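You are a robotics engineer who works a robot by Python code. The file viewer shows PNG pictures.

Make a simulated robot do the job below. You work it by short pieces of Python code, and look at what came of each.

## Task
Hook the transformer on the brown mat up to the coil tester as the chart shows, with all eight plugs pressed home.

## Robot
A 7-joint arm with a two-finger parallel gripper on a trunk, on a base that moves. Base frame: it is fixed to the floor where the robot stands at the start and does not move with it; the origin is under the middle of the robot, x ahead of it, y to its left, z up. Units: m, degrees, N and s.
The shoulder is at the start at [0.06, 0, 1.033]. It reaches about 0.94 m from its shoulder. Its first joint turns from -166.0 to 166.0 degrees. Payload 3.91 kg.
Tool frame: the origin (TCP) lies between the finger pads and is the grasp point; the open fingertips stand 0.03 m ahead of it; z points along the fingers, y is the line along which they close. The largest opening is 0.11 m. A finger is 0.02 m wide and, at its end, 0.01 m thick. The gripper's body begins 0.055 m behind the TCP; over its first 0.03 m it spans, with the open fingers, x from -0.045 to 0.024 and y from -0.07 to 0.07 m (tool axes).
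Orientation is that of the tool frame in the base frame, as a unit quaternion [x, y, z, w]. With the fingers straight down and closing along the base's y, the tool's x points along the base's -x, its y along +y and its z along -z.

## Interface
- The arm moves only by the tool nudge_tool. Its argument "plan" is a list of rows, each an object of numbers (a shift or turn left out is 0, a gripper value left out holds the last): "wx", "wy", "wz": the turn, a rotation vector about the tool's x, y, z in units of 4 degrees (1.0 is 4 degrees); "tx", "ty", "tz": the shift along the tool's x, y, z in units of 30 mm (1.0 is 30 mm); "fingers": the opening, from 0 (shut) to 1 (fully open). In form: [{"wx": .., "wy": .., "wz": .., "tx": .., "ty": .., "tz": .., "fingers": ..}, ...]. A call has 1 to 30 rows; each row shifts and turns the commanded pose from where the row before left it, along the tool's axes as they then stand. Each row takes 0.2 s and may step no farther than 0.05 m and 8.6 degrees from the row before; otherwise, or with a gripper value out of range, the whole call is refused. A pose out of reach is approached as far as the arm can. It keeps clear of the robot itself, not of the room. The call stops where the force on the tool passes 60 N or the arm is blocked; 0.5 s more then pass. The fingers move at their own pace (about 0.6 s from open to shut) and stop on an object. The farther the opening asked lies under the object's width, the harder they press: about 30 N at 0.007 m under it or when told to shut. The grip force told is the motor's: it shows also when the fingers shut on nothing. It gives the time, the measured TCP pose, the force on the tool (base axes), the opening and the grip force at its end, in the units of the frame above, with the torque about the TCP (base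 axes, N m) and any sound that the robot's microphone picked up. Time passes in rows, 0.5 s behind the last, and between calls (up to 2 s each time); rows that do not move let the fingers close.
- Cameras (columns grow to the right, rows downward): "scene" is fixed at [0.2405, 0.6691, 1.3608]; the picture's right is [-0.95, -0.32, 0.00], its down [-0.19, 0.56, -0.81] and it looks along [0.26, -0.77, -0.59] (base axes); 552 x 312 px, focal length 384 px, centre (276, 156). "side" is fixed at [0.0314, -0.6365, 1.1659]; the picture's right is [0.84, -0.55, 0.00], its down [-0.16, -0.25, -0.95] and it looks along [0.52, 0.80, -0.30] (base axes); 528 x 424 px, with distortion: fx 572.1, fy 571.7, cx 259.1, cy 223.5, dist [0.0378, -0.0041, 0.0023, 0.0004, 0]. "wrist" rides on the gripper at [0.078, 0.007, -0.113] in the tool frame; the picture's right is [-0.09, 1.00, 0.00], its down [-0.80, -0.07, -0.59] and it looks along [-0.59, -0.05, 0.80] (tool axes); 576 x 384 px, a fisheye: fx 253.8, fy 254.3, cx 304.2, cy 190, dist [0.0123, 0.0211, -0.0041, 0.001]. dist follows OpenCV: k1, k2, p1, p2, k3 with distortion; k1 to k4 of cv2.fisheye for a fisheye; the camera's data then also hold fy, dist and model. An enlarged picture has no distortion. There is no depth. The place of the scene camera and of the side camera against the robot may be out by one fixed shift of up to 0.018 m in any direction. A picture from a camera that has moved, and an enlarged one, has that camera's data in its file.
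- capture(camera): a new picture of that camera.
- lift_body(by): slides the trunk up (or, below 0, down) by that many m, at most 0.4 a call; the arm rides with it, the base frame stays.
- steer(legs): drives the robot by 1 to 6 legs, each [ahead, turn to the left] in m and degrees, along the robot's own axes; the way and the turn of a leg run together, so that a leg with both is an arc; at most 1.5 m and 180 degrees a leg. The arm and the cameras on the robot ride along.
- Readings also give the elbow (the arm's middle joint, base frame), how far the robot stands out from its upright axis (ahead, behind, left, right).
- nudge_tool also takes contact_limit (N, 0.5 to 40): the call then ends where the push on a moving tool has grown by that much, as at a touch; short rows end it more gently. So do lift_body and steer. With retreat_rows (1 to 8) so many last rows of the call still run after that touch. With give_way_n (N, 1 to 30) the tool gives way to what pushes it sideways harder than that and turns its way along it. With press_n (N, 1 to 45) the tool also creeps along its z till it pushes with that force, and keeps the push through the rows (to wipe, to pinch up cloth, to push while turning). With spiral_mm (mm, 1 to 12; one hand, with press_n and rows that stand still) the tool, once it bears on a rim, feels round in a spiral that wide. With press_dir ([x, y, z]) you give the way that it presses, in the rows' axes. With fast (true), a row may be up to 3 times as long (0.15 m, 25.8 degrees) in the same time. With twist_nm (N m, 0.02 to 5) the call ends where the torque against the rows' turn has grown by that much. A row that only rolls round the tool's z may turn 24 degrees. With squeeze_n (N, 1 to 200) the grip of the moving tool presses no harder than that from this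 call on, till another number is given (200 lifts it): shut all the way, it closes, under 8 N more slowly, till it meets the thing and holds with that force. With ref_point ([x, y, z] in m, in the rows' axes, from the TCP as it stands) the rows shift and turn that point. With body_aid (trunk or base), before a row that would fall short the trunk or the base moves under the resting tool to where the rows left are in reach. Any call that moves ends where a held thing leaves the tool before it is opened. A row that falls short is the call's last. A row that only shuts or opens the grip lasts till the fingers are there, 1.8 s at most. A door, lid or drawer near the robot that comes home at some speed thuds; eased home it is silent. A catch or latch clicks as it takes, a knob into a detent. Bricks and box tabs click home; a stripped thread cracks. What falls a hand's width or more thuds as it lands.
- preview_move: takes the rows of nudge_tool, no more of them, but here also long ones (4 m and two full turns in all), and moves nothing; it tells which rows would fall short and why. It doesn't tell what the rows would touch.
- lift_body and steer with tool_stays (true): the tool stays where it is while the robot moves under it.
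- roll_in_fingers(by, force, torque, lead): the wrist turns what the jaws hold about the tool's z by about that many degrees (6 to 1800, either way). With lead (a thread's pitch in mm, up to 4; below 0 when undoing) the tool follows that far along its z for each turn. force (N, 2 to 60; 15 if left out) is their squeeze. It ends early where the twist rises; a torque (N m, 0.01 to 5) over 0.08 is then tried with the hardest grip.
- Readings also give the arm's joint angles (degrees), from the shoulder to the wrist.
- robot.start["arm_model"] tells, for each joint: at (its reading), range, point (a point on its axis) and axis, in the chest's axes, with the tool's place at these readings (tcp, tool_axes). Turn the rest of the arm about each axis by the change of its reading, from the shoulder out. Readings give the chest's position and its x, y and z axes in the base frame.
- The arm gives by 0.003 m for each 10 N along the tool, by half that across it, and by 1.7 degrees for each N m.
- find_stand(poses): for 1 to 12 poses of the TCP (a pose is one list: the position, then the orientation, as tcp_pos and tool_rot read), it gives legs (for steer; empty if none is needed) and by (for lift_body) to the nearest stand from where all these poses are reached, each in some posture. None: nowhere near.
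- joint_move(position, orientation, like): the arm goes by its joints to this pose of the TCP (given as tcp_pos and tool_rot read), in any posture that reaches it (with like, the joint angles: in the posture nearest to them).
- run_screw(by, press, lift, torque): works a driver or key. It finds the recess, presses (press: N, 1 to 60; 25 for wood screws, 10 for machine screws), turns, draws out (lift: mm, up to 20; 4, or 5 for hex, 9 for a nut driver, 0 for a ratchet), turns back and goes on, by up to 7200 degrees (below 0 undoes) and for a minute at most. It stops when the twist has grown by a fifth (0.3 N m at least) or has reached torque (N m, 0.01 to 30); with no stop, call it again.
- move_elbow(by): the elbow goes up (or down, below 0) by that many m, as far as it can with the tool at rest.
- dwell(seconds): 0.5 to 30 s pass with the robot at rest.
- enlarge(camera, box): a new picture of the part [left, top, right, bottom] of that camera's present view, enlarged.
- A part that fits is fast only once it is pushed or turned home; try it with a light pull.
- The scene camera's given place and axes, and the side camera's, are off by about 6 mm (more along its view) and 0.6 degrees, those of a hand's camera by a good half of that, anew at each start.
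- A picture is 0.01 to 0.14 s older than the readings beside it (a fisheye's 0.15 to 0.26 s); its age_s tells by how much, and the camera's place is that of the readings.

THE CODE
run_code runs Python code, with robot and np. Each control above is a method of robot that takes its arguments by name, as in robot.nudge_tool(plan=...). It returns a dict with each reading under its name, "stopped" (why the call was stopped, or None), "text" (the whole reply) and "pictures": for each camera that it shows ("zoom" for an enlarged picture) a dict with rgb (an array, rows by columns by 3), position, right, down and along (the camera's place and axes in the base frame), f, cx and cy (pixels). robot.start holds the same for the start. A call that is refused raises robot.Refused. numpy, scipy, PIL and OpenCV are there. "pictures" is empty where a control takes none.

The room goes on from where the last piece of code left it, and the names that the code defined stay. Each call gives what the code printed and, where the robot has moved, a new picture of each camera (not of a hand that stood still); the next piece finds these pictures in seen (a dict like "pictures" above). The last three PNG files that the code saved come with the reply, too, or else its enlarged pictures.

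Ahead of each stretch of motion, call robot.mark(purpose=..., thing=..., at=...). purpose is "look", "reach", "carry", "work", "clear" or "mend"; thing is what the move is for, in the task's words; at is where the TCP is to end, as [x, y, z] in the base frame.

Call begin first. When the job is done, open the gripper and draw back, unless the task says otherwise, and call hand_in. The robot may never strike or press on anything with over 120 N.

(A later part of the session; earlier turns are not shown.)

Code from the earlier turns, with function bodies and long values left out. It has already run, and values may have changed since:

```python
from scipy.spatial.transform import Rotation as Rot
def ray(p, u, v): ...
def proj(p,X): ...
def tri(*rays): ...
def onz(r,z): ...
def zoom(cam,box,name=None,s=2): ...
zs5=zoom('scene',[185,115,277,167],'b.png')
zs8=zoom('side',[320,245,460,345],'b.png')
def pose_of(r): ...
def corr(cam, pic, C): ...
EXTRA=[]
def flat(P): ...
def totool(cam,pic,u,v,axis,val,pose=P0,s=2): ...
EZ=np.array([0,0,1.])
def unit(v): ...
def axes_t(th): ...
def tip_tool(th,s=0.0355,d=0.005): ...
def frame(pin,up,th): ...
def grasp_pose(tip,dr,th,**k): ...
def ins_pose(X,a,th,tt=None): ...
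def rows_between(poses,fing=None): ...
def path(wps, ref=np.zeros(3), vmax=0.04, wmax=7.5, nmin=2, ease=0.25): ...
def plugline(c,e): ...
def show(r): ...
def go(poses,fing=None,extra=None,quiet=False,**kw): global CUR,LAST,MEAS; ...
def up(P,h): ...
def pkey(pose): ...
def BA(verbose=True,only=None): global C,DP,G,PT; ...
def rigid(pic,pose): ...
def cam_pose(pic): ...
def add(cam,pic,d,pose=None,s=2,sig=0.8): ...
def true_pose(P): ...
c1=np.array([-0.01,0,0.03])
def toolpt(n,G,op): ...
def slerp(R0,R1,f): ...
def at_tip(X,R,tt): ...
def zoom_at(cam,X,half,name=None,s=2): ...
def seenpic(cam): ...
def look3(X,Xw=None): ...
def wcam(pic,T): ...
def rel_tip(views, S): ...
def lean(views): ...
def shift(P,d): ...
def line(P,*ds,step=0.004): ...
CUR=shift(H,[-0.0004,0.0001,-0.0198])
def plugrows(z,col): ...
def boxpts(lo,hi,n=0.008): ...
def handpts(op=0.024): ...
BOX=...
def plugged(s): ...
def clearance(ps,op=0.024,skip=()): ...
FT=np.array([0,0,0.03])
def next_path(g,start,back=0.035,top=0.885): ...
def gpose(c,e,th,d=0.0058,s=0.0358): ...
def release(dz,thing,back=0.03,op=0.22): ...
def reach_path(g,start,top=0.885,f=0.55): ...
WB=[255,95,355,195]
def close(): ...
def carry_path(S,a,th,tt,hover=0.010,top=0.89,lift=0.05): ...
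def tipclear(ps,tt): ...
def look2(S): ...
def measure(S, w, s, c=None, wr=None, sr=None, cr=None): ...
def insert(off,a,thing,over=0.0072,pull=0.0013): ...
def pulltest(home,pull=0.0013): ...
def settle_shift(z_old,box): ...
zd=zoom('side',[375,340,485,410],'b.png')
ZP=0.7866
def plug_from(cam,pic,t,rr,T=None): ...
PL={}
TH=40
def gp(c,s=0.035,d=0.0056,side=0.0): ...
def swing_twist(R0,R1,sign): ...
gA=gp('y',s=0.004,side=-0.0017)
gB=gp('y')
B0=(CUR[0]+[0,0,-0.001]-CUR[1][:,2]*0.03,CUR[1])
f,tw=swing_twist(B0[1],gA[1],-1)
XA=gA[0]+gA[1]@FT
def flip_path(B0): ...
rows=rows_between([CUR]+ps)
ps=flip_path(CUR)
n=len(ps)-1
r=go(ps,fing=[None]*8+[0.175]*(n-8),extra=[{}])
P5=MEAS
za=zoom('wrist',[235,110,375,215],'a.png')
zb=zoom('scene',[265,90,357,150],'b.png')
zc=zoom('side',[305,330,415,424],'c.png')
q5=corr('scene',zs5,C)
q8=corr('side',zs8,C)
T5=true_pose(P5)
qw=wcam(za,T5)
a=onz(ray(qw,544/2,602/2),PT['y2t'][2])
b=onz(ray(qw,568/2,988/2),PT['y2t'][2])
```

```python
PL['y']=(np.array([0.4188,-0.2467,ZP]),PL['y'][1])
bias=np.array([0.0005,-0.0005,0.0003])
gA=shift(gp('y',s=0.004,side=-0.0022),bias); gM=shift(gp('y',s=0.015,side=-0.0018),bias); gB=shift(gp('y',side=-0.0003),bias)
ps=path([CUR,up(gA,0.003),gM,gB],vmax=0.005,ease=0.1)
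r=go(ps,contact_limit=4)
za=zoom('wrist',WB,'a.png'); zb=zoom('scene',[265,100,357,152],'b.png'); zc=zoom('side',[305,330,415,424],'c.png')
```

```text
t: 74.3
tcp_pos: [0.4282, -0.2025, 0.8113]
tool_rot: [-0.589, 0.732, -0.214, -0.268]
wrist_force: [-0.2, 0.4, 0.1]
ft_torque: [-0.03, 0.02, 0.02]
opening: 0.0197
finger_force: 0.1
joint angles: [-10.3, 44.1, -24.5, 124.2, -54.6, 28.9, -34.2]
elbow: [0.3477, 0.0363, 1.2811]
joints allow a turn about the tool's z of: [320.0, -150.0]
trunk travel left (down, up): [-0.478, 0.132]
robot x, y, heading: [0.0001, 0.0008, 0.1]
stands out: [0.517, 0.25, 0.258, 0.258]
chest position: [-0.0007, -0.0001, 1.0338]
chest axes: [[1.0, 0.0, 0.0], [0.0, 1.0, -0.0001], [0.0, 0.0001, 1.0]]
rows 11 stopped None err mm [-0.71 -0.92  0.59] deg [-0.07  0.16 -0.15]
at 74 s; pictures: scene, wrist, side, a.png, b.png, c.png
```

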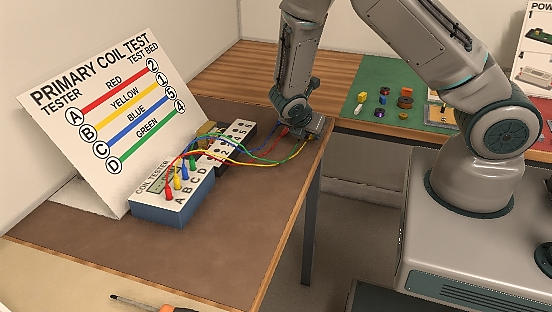

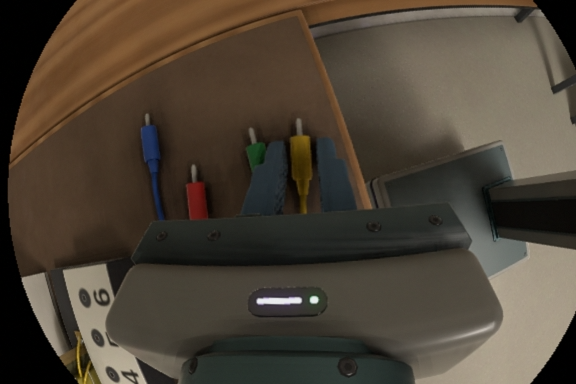

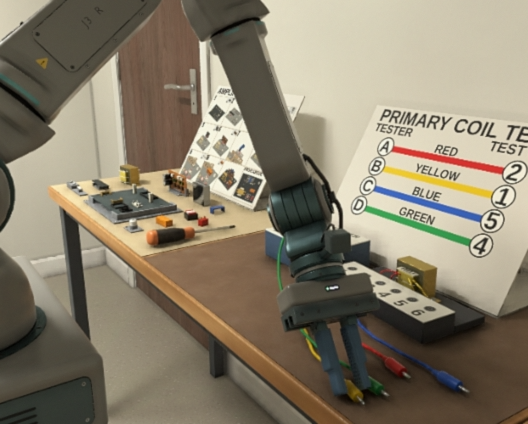

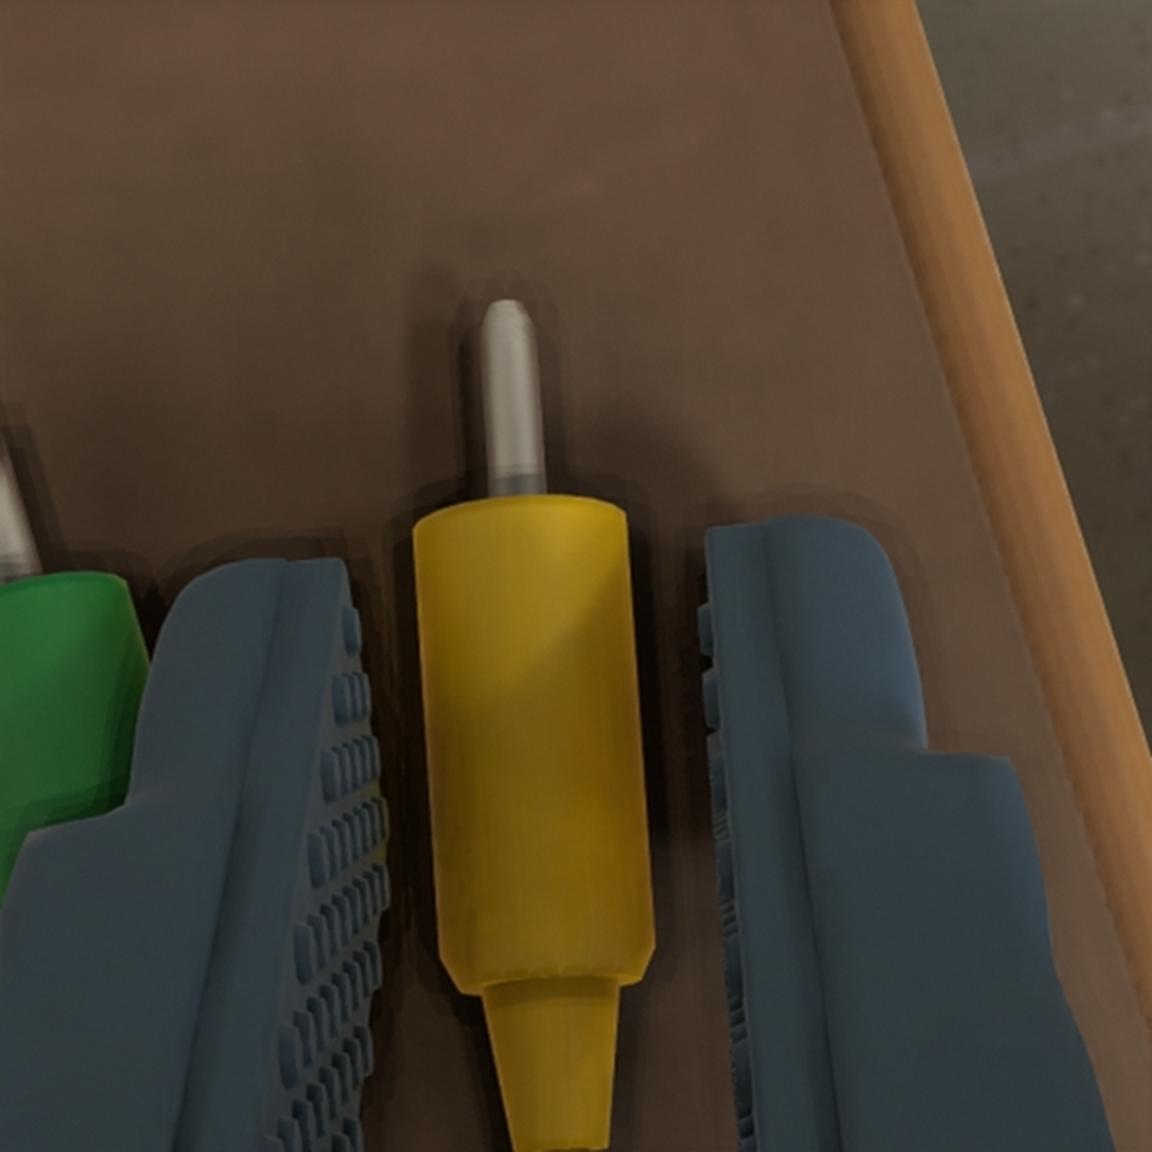

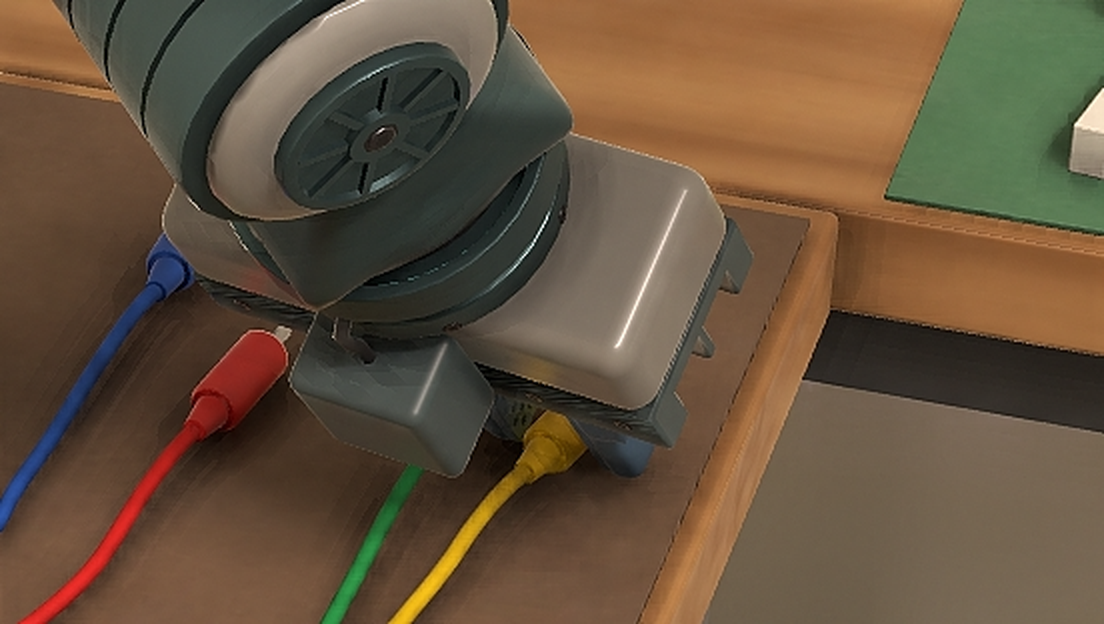

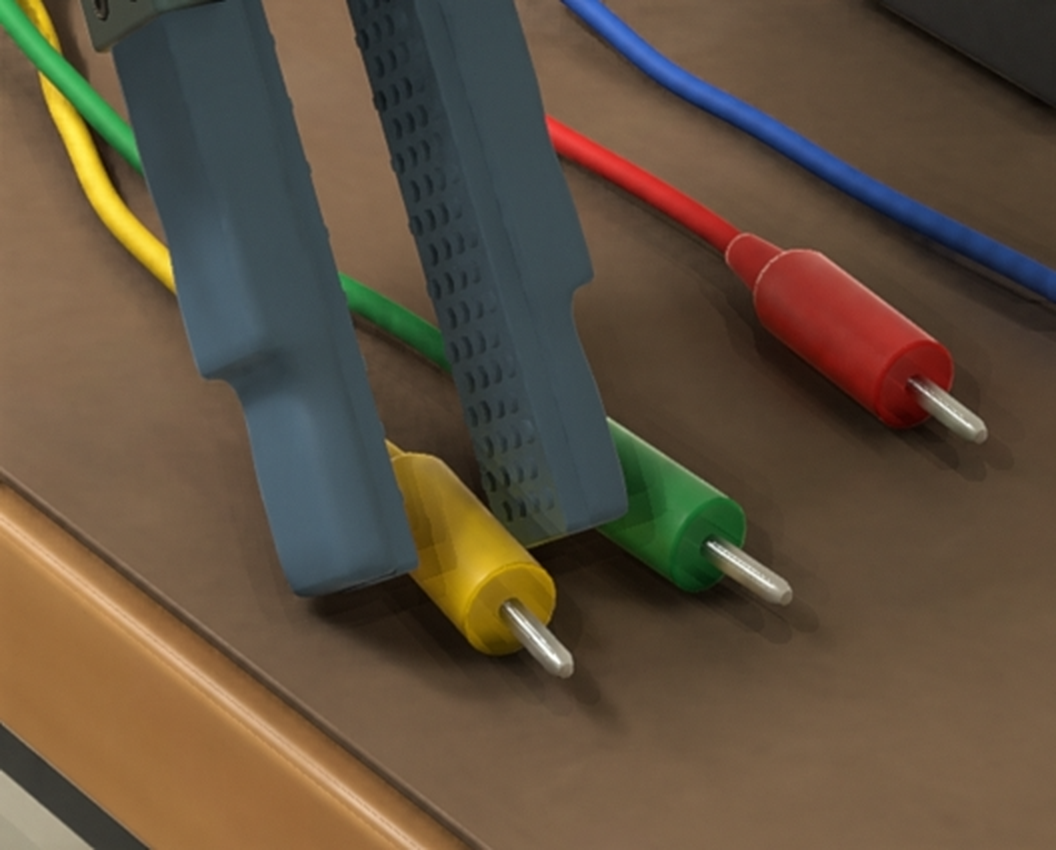

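```python
P6=MEAS
add('wrist',za,{'y2t':(506,300)},pose=P6,sig=1.2)
add('side',zc,{'@tip++':(417,568)},pose=P6,sig=1.5)
BA(only=['y2t'])
T6=true_pose(P6); pin4,up4=axes_t(TH); tt=T6[1].T@(PT['y2t']-T6[0]); print('s',(tt-c1)@pin4,'d',(tt-c1)@up4,tt,'cmd-true',(CUR[0]-T6[0])*1000)
r=go([CUR,shift(CUR,[0.0003,0.0003,-0.0003])],fing=[0.14],extra=[dict(fingers=0.0)],quiet=True); print(r['opening'],r['finger_force'],r['wrist_force'])
za=zoom('wrist',WB,'a.png')
del BOX['arcs'],BOX['arcs2']
BOX['xf']=([0.660,-0.118,0.78],[0.692,-0.05,0.845]); BOX['bobbin']=([0.652,-0.103,0.78],[0.662,-0.062,0.835])
BOX['arcs']=([0.55,0.035,0.78],[0.64,0.185,0.925]); BOX['arcs2']=([0.46,-0.04,0.78],[0.57,0.04,0.86])
TT40=tip_tool(TH,0.035,0.0066)
def carry_bed(s,tt,top=0.865,hover=0.010):
    S=PT[s]; hv=ins_pose(S+[0,0,hover],[0,-1,0],TH,tt); X0=CUR[0]+CUR[1]@tt; X1=S+[0,0,hover]; D=X1-X0
    w1=at_tip(X0+0.04*D*[1,1,0]+[0,0,0.035],slerp(CUR[1],hv[1],0.08),tt)
    Xm=X0+D*[0.55,0.42,0]; Xm[2]=top
    w2=at_tip(Xm,slerp(CUR[1],hv[1],0.62),tt)
    w3=at_tip(X1-D*[0.05,0.10,0]+[0,0,0.018],slerp(CUR[1],hv[1],0.98),tt)
    return path([CUR,w1,w2,w3,hv],ref=tt,vmax=0.03,wmax=7),hv
ps,hv=carry_bed('1',TT40); print(len(ps)); clearance(ps,0.012); tipclear(ps,TT40)
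print(robot.preview_move(plan=rows_between(ps))['text'])
```

```text
cost 58.7 442
pose [ 0.287  -0.2093  1.05  ] [-0.08  0.26 -0.16] [0.03 0.04 0.04]
pose [ 0.4199 -0.2308  0.8303] [ 0.21  0.26 -0.24] [ 0.01 -0.01 -0.  ]
pose [ 0.4282 -0.2025  0.8113] [-0.32 -0.78 -0.57] [-0. -0.  0.]
pose [0.4642 0.2599 0.8093] [0.73 0.74 1.6 ] [-0.03 -0.03 -0.01]
pose [0.4648 0.256  0.8397] [-0.45 -0.24  0.49] [-0.15  0.12  0.03]
pose [0.4648 0.263  0.8126] [-0.35 -0.27 -0.28] [ 0.   -0.08 -0.02]
pose [0.6294 0.1026 0.8904] [ 0.37  0.01 -0.15] [-0.   -0.01  0.02]
y2t [ 0.4189 -0.2464  0.7867] [0.0003 0.0004 0.0005]
s 0.032351654373433916 d 0.005329334461334861 [ 0.0182 -0.0006  0.0467] cmd-true [ 1.0289  1.7023 -0.0197]
rows 2 stopped None err mm [-2.01 -0.72 -1.61] deg [-0.07  0.16 -0.15]
0.0118 30.2 [0.0, -0.4, 0.2]
21
{('fing', 'mat'): (np.float64(0.7), 0), ('fing', 'arcs'): (np.float64(23.5), 20)}
tip {'bed': (np.float64(9.6), 20), 'mat': (np.float64(7.3), 0)}
every row is in reach
at 75 s; pictures: scene, wrist, side, a.png
```

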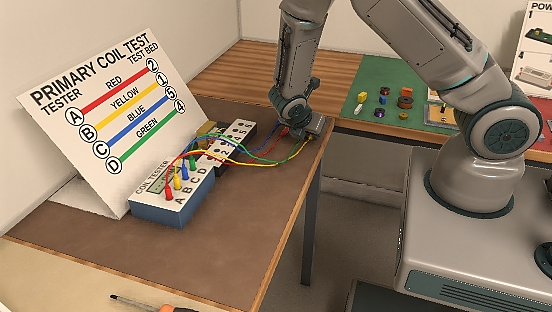

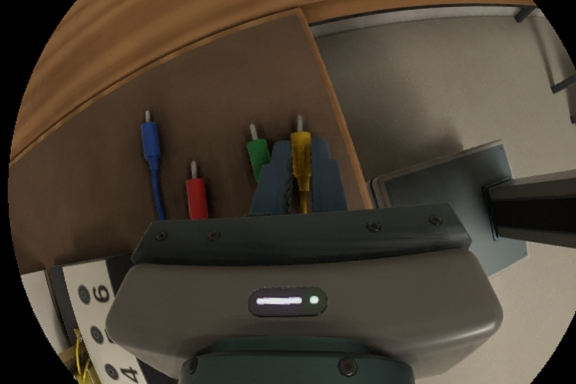

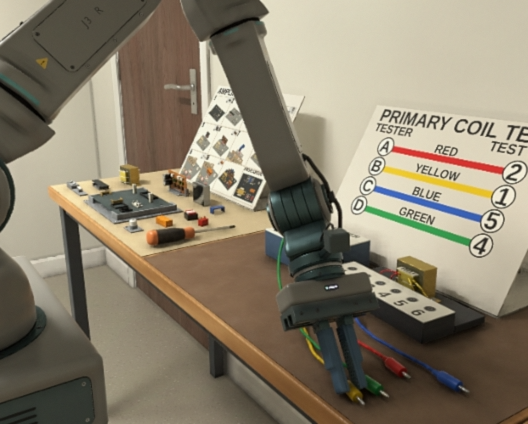

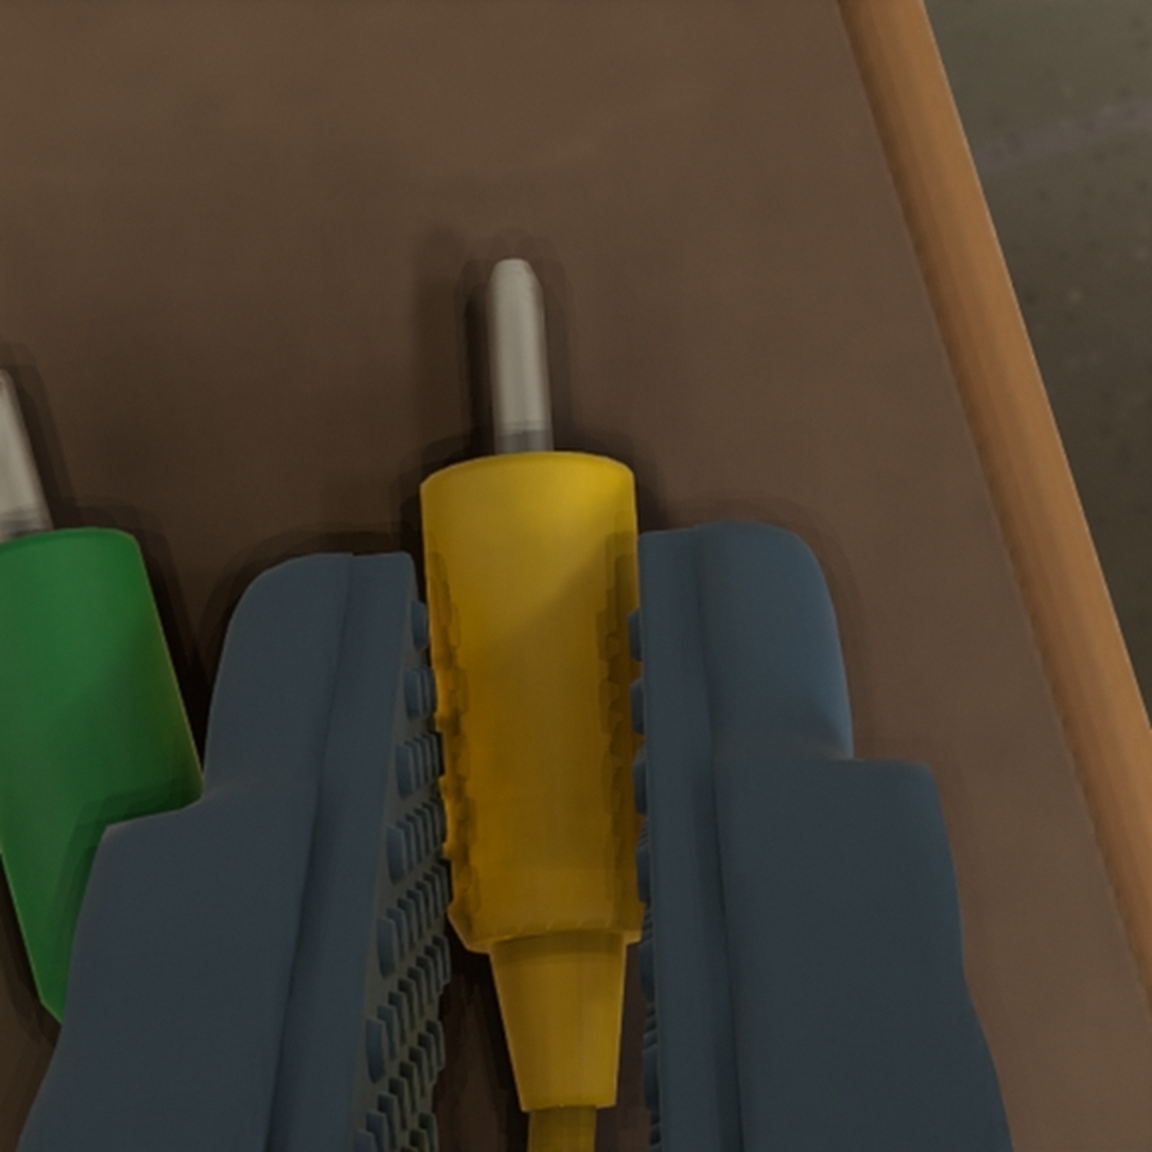

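```python
TT40=tip_tool(TH,0.0352,0.0064)
ps,hv=carry_bed('1',TT40)
robot.mark(purpose='carry',thing='yellow lead plug to test bed socket 1',at=[float(x) for x in hv[0]])
r=go(ps,extra=[{}])
za,zb,zc=look2(PT['1'])
```

```text
t: 79.8
tcp_pos: [0.627, -0.0188, 0.8729]
tool_rot: [-0.641, 0.641, 0.299, 0.299]
wrist_force: [0.7, 0.0, -0.8]
ft_torque: [0.0, 0.0, -0.02]
opening: 0.0118
finger_force: 29.8
joint angles: [39.2, 58.5, 35.4, 84.1, 21.2, 59.5, -118.2]
elbow: [0.3368, -0.2001, 1.2084]
joints allow a turn about the tool's z of: [310.0, -110.0]
trunk travel left (down, up): [-0.478, 0.132]
robot x, y, heading: [0.0001, 0.0008, 0.1]
stands out: [0.682, 0.25, 0.258, 0.273]
chest position: [-0.0006, -0.0002, 1.0338]
chest axes: [[1.0, 0.0, -0.0001], [0.0, 1.0, 0.0], [0.0001, 0.0, 1.0]]
rows 21 stopped None err mm [ 0.26 -0.73 -0.31] deg [0.01 0.   0.  ]
at 80 s; pictures: scene, wrist, side, a.png, b.png, c.png
```

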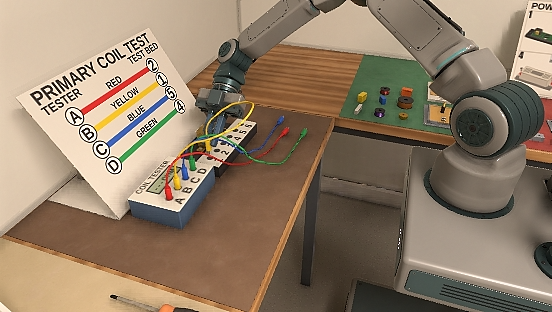

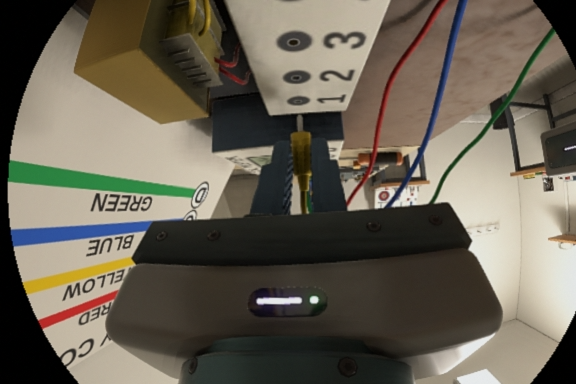

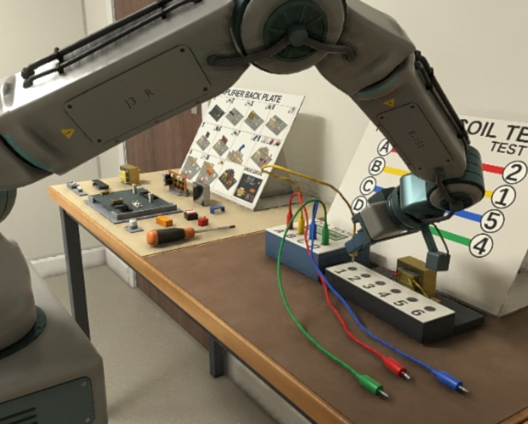

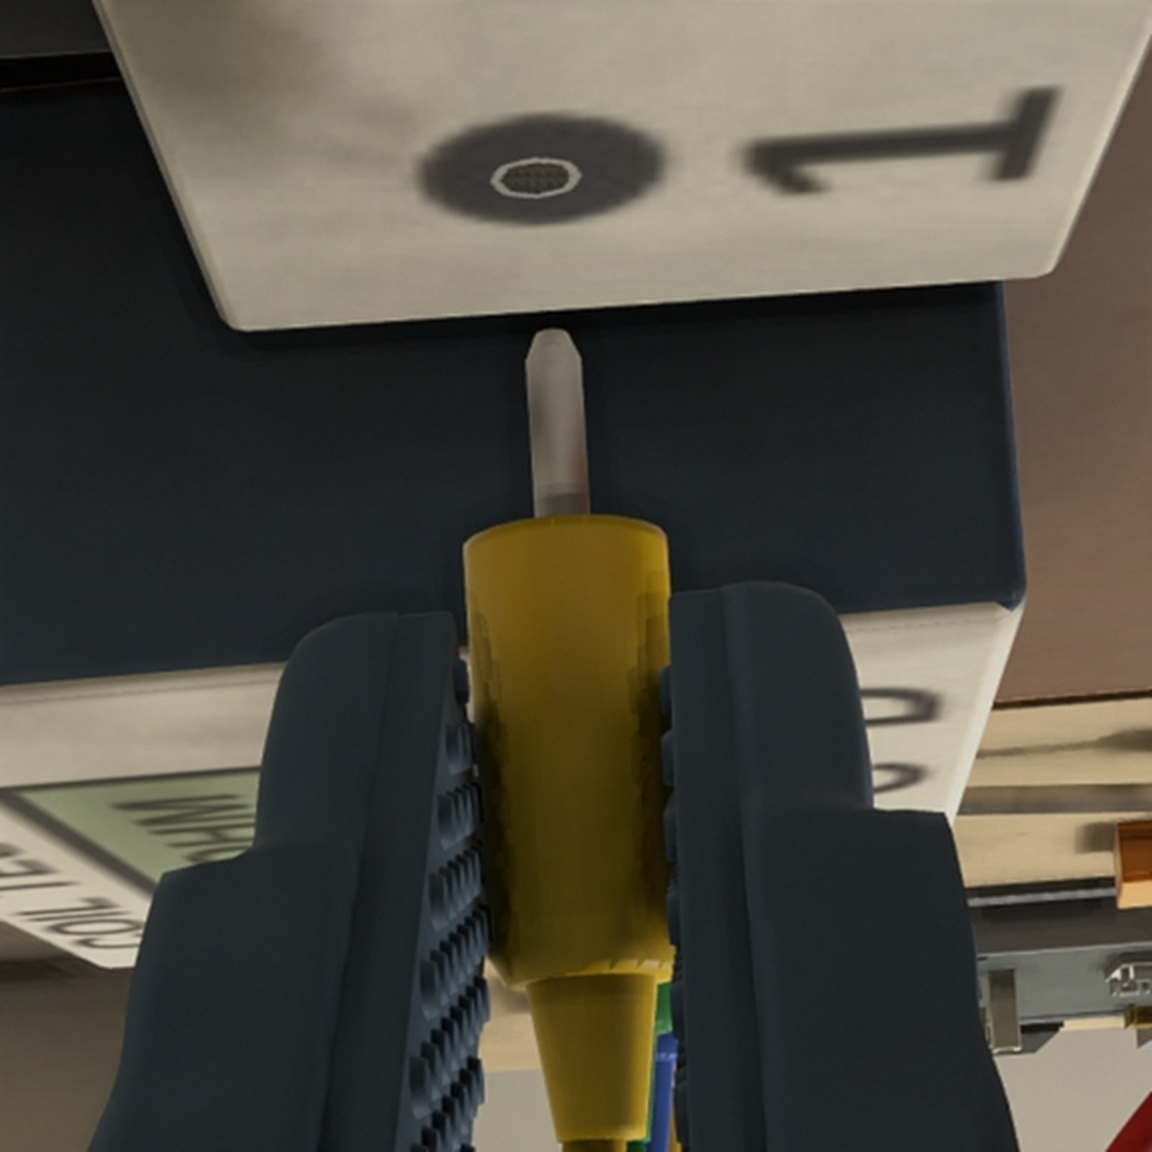

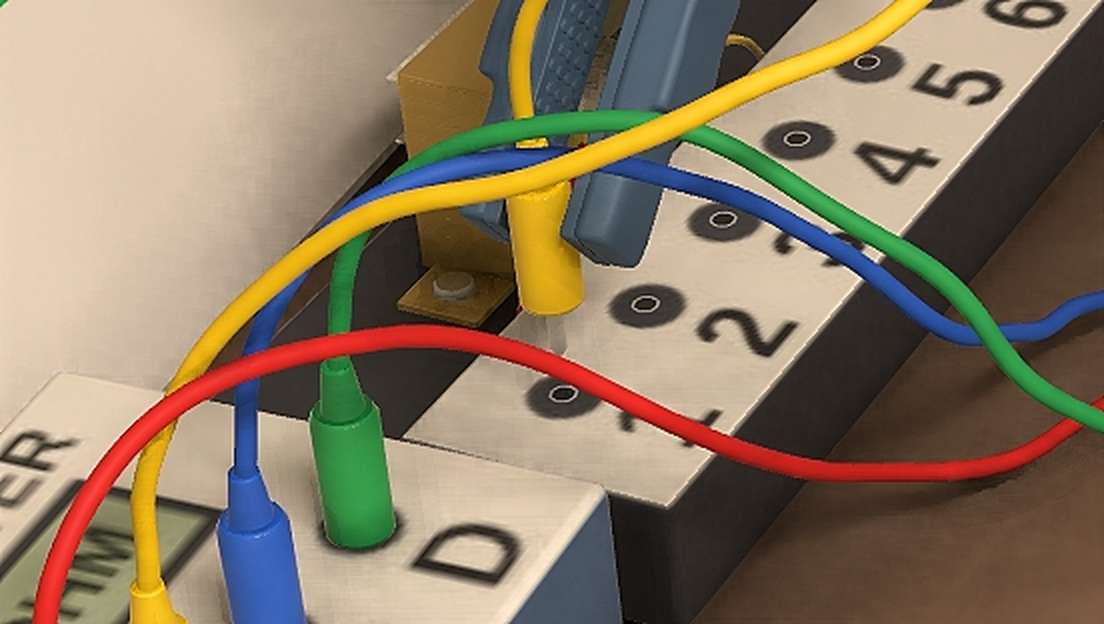

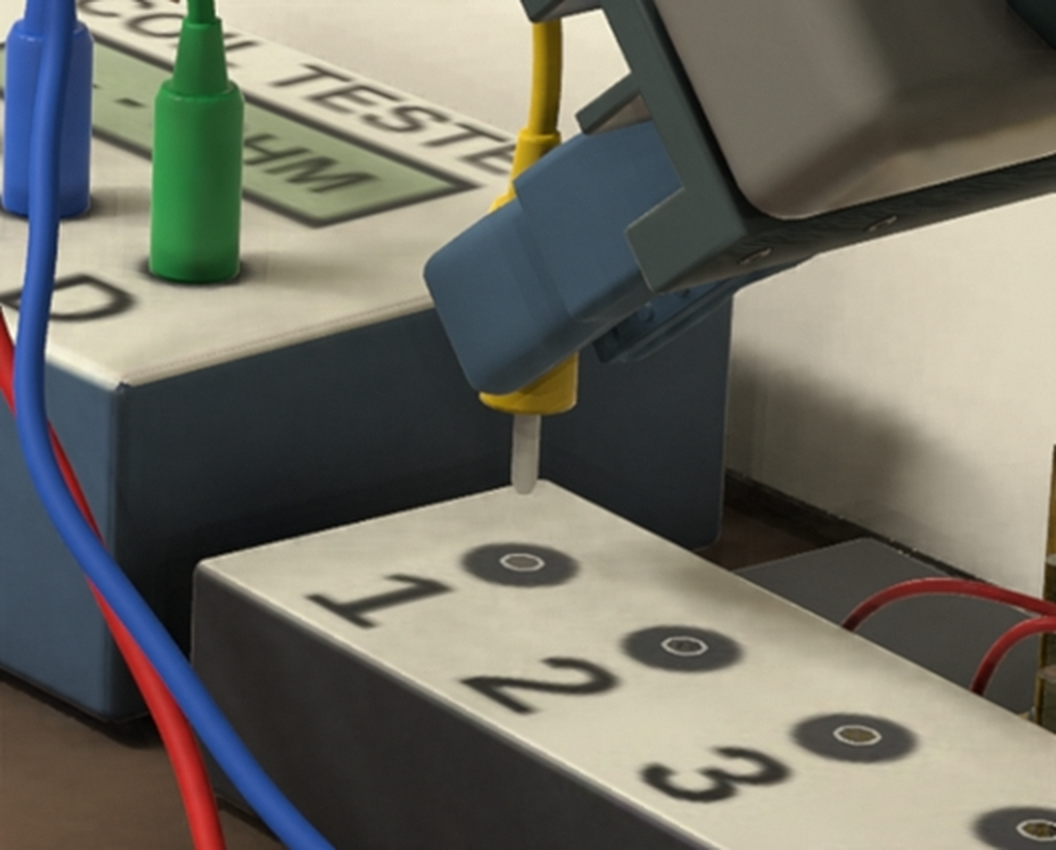

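```python
off,ax=measure(PT['1'],((552,330),(536,177)),((524,492),(522,562)),((558,353),(563,394)),wr=(603,1137),sr=(538,134))
settle_shift(za,[250,88,354,192])
if np.abs(off[:2]).max()<0.0018 and np.abs(np.degrees(ax[:2])).max()<2:
    home=insert(off+[0,0,-0.0002],[0,-1,0],'yellow lead plug into test bed socket 1',over=0.0068)
    z1=zoom('wrist',[270,105,334,169],'a.png')
    if home is not None: pulltest(home,0.0017)
    z2=zoom('wrist',[270,105,334,169],'b.png'); zc=zoom('side',[230,150,480,424],'c.png')
```

```text
offset mm [-0.19  0.05 10.21] res [0.24 0.08 0.17]
   without 0 [-0.09  0.13 10.29]
   without 1 [-0.18 -0.   10.15]
   without 2 [-0.34 -0.12 10.24]
lean deg [0.33 1.06]
tip in tool (cmd) [0.0209 0.0002 0.0476]
settled by px 0 0 1.0
rows 5 stopped None err mm [-1.23 -0.38 -0.41] deg [ 0.05 -0.11 -0.14]
entry [0.9, 0.2, 2.8]
rows 7 stopped None err mm [ 0.57 -2.18  7.49] deg [ 0.48 -0.33 -0.24]
press [-0.13, -1.71, 13.97] ['heard: snap']
rows 5 stopped None err mm [ 0.17  0.22 -3.21] deg [-0.5  -0.08 -0.22]
pull [0.97, -1.02, -5.83] []
at 84 s; pictures: scene, wrist, side, a.png, b.png, c.png
```

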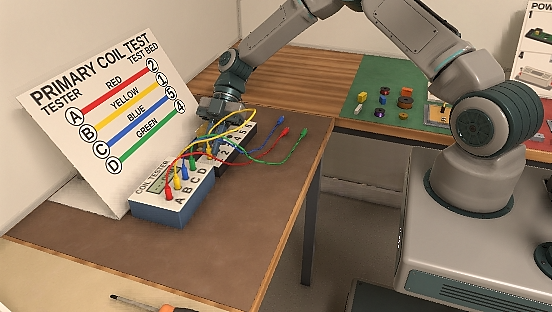

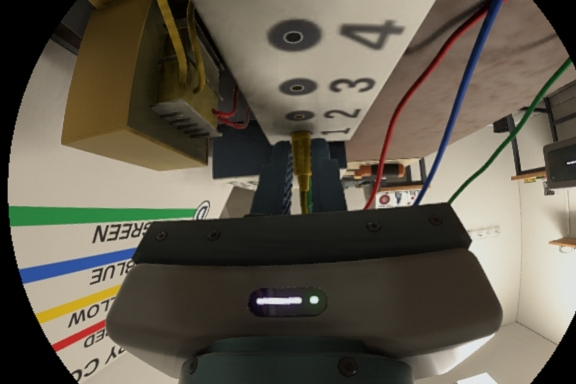

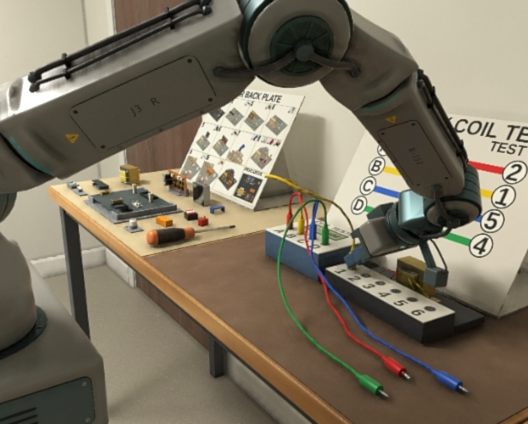

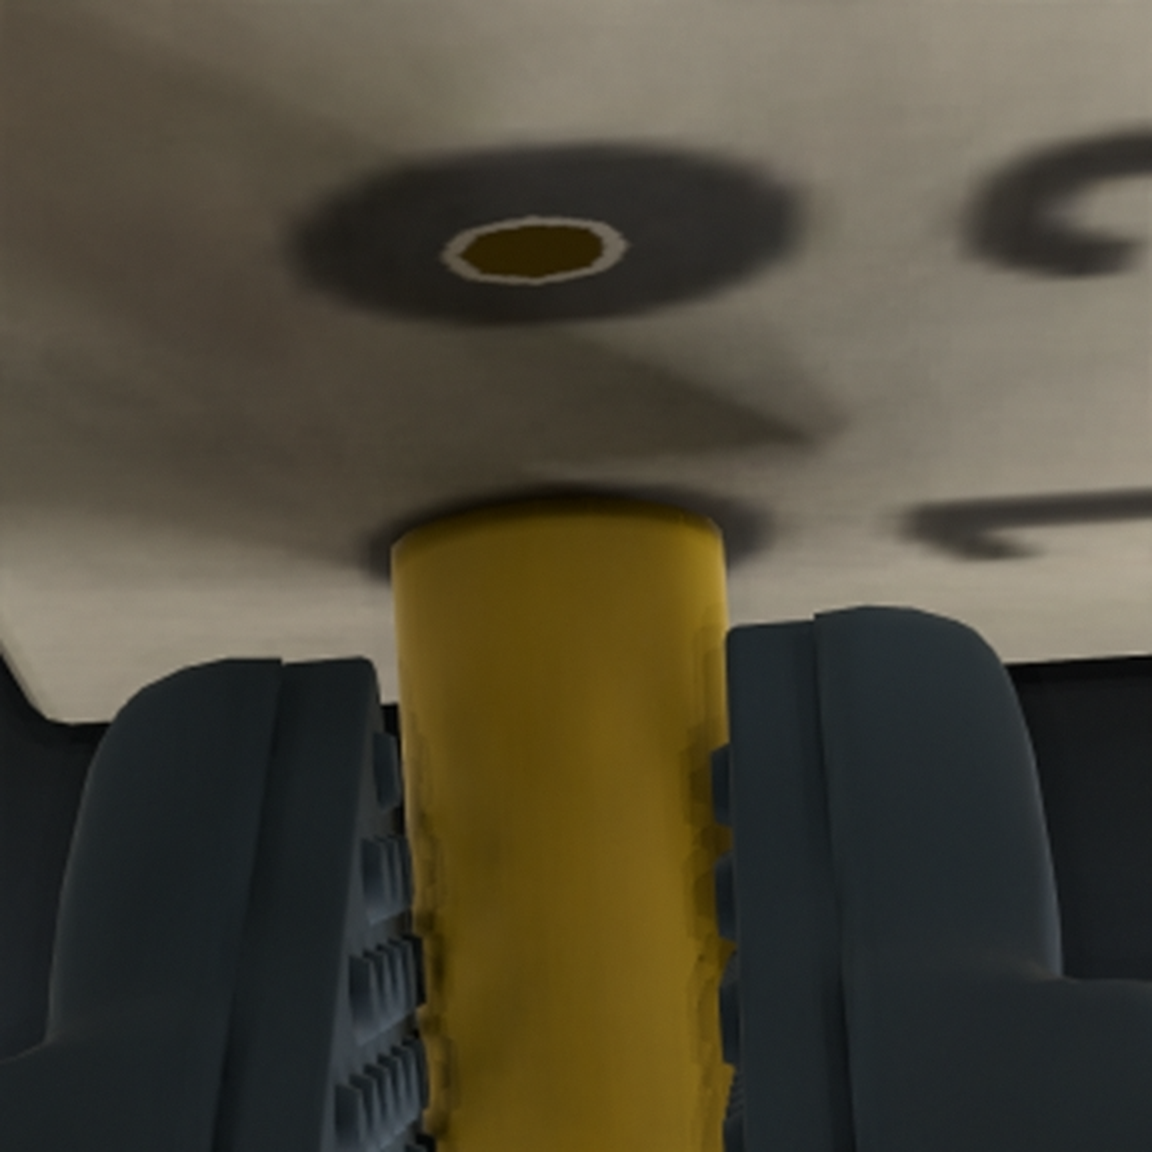

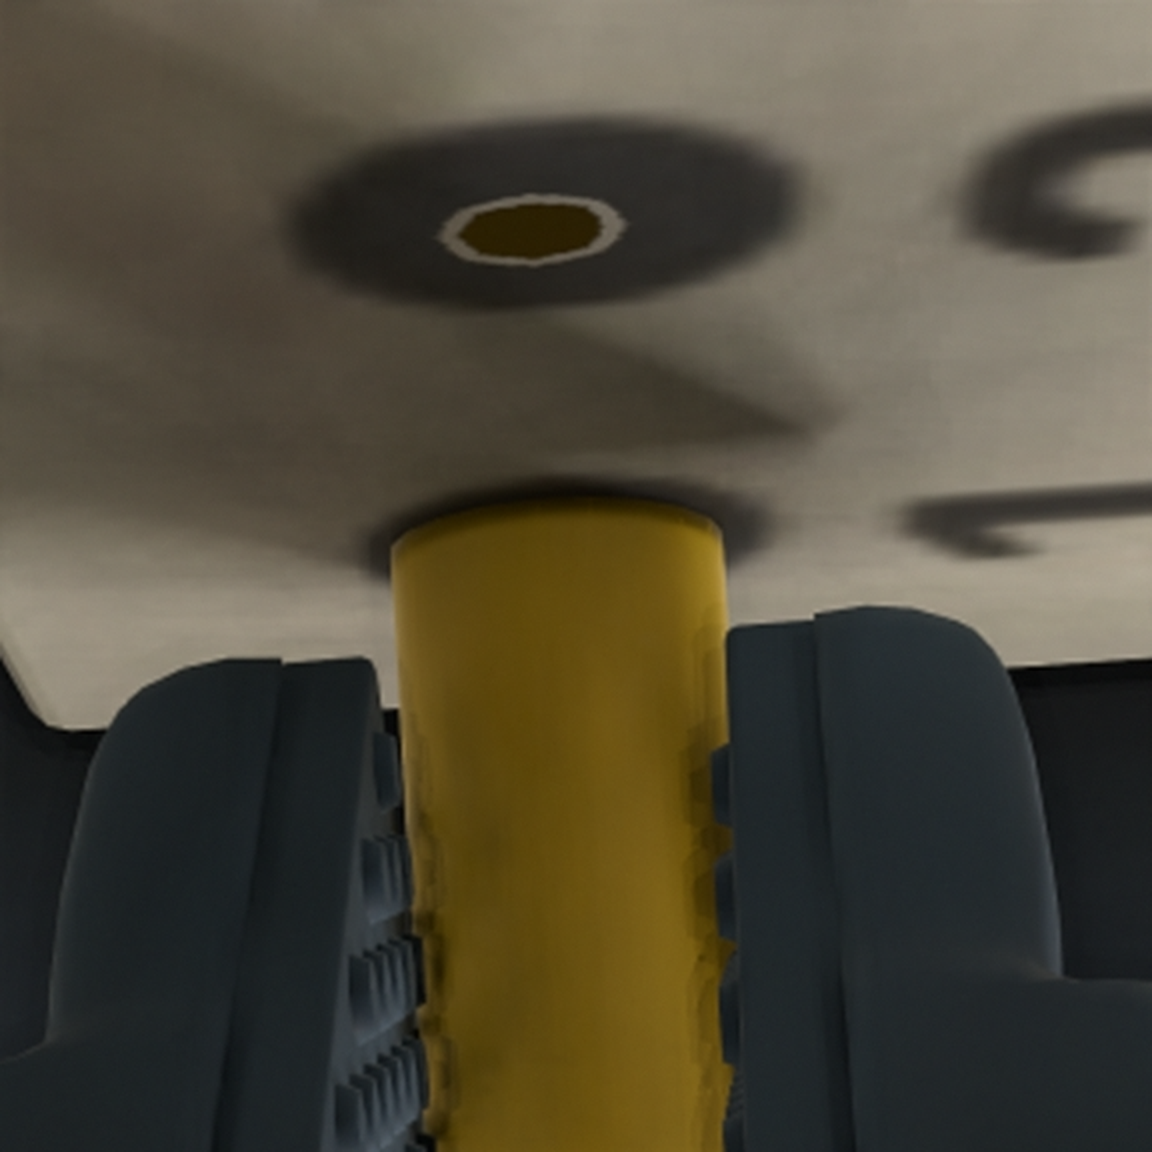

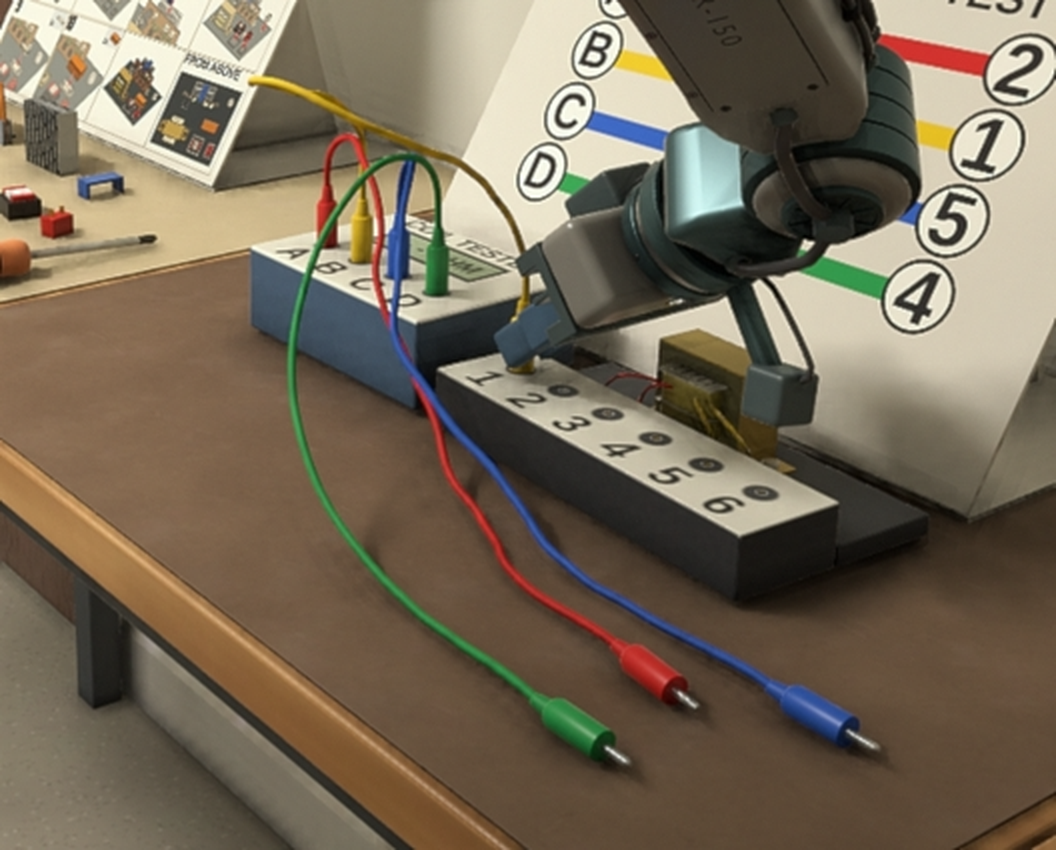

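```python
plugged('1')
zb=zoom('scene',[150,90,330,200],'a.png'); zc=zoom('side',[340,345,480,410],'b.png')
sc=corr('scene',robot.start['pictures']['scene'],C); sd=corr('side',robot.start['pictures']['side'],C)
print(tri(ray(sc,255,113),ray(sd,264,175)))
print(proj(corr('side',zc,C),[PT['r2t'],PT['b2t']])*2)
```

```text
(array([0.485 , 0.0486, 0.9866]), [np.float64(0.003986286860396285), np.float64(0.003986286860396142)])
[[529.5698 429.9173]
 [970.3672 534.3487]]
at 84 s; pictures: a.png, b.png
```

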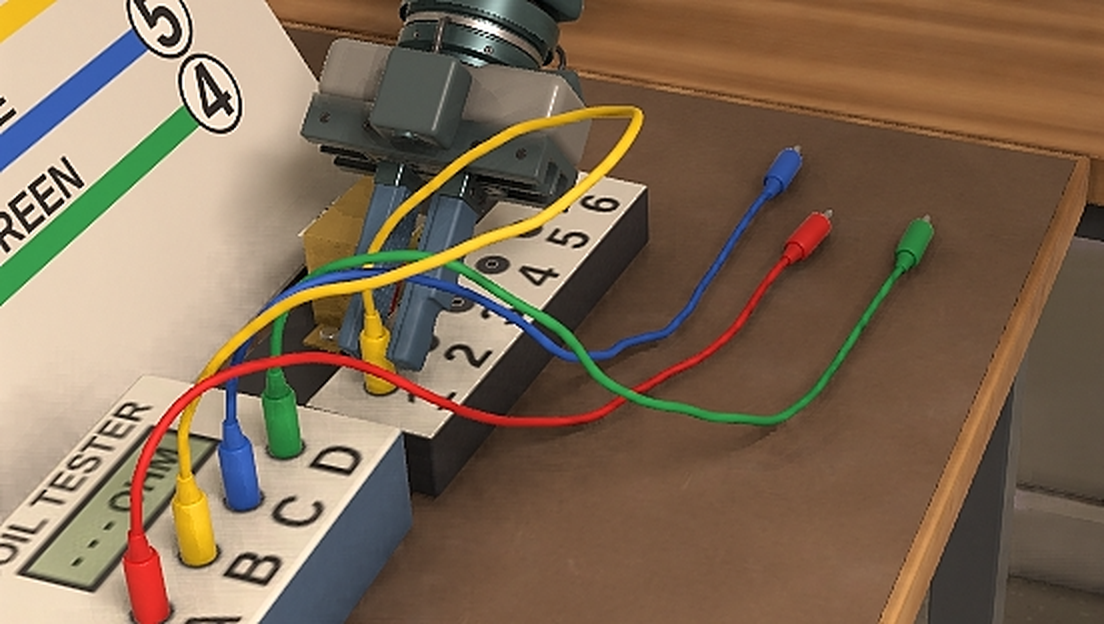

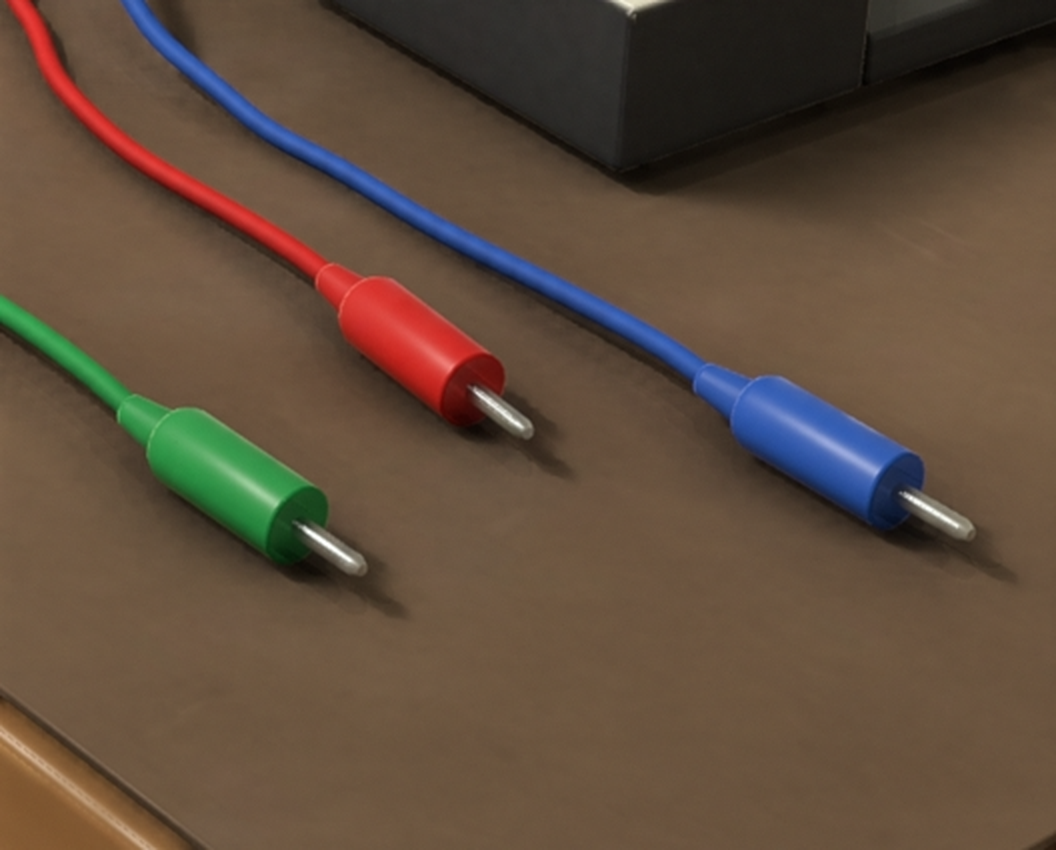

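```python
a_,d_=plug_from('side',zc,(528,431),(333,283)); PL['r']=(np.array([0.5002,-0.2388,ZP]),unit([-np.sin(np.radians(8)),-np.cos(np.radians(8)),0]))
PL['g']=plug_from('side',zc,(361,568),(135,414))
g=shift(gp('r',s=0.0352),[0.0003,0.0003,0.0002])
r=release(-0.0025,'yellow lead plug in socket 1'); print(r['opening'],r['wrist_force'])
ps=reach_path(g,CUR,top=0.86,f=0.5); print(len(ps)); clearance(ps)
robot.mark(purpose='reach',thing='red lead plug (test bed end)',at=[float(x) for x in g[0]])
r=go(ps)
za=zoom('wrist',WB,'a.png'); zc=zoom('side',[335,320,445,414],'c.png')
```

```text
[ 0.5002 -0.2384  0.7866] [ 0.5064 -0.1893  0.7866] len 49.5 az -7.2
[ 0.4517 -0.2502  0.7866] [ 0.4518 -0.2004  0.7866] len 49.8 az -0.1
rows 5 stopped None err mm [-0.93 -1.7  -0.99] deg [ 0.05  0.18 -0.  ]
0.0248 [0.1, -0.2, 0.1]
22
{('fing', 'bed'): (np.float64(23.9), 0), ('fing', 'xf'): (np.float64(13.5), 0), ('fing', 'mat'): (np.float64(0.9), 21), ('fing', 'arcs2'): (np.float64(14.7), 4), ('fing', 'plug1'): (np.float64(10.8), 0), ('body', 'bed'): (np.float64(21.7), 21)}
t: 90.3
tcp_pos: [0.5058, -0.1932, 0.8112]
tool_rot: [-0.616, 0.711, -0.224, -0.255]
wrist_force: [0.3, -0.6, 0.2]
ft_torque: [-0.03, 0.0, 0.01]
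opening: 0.0248
finger_force: 0.1
joint angles: [-11.2, 47.9, -23.9, 111.8, -44.4, 32.7, -47.5]
elbow: [0.3624, 0.0447, 1.2612]
joints allow a turn about the tool's z of: [310.0, -140.0]
trunk travel left (down, up): [-0.478, 0.132]
robot x, y, heading: [0.0001, 0.0008, 0.1]
stands out: [0.583, 0.25, 0.258, 0.258]
chest position: [-0.0002, -0.0004, 1.0322]
chest axes: [[1.0, 0.0, 0.0], [0.0, 1.0, -0.0001], [0.0, 0.0001, 1.0]]
rows 21 stopped None err mm [-1.22 -1.07  0.59] deg [ 0.28 -0.29 -0.1 ]
at 90 s; pictures: scene, wrist, side, a.png, c.png
```

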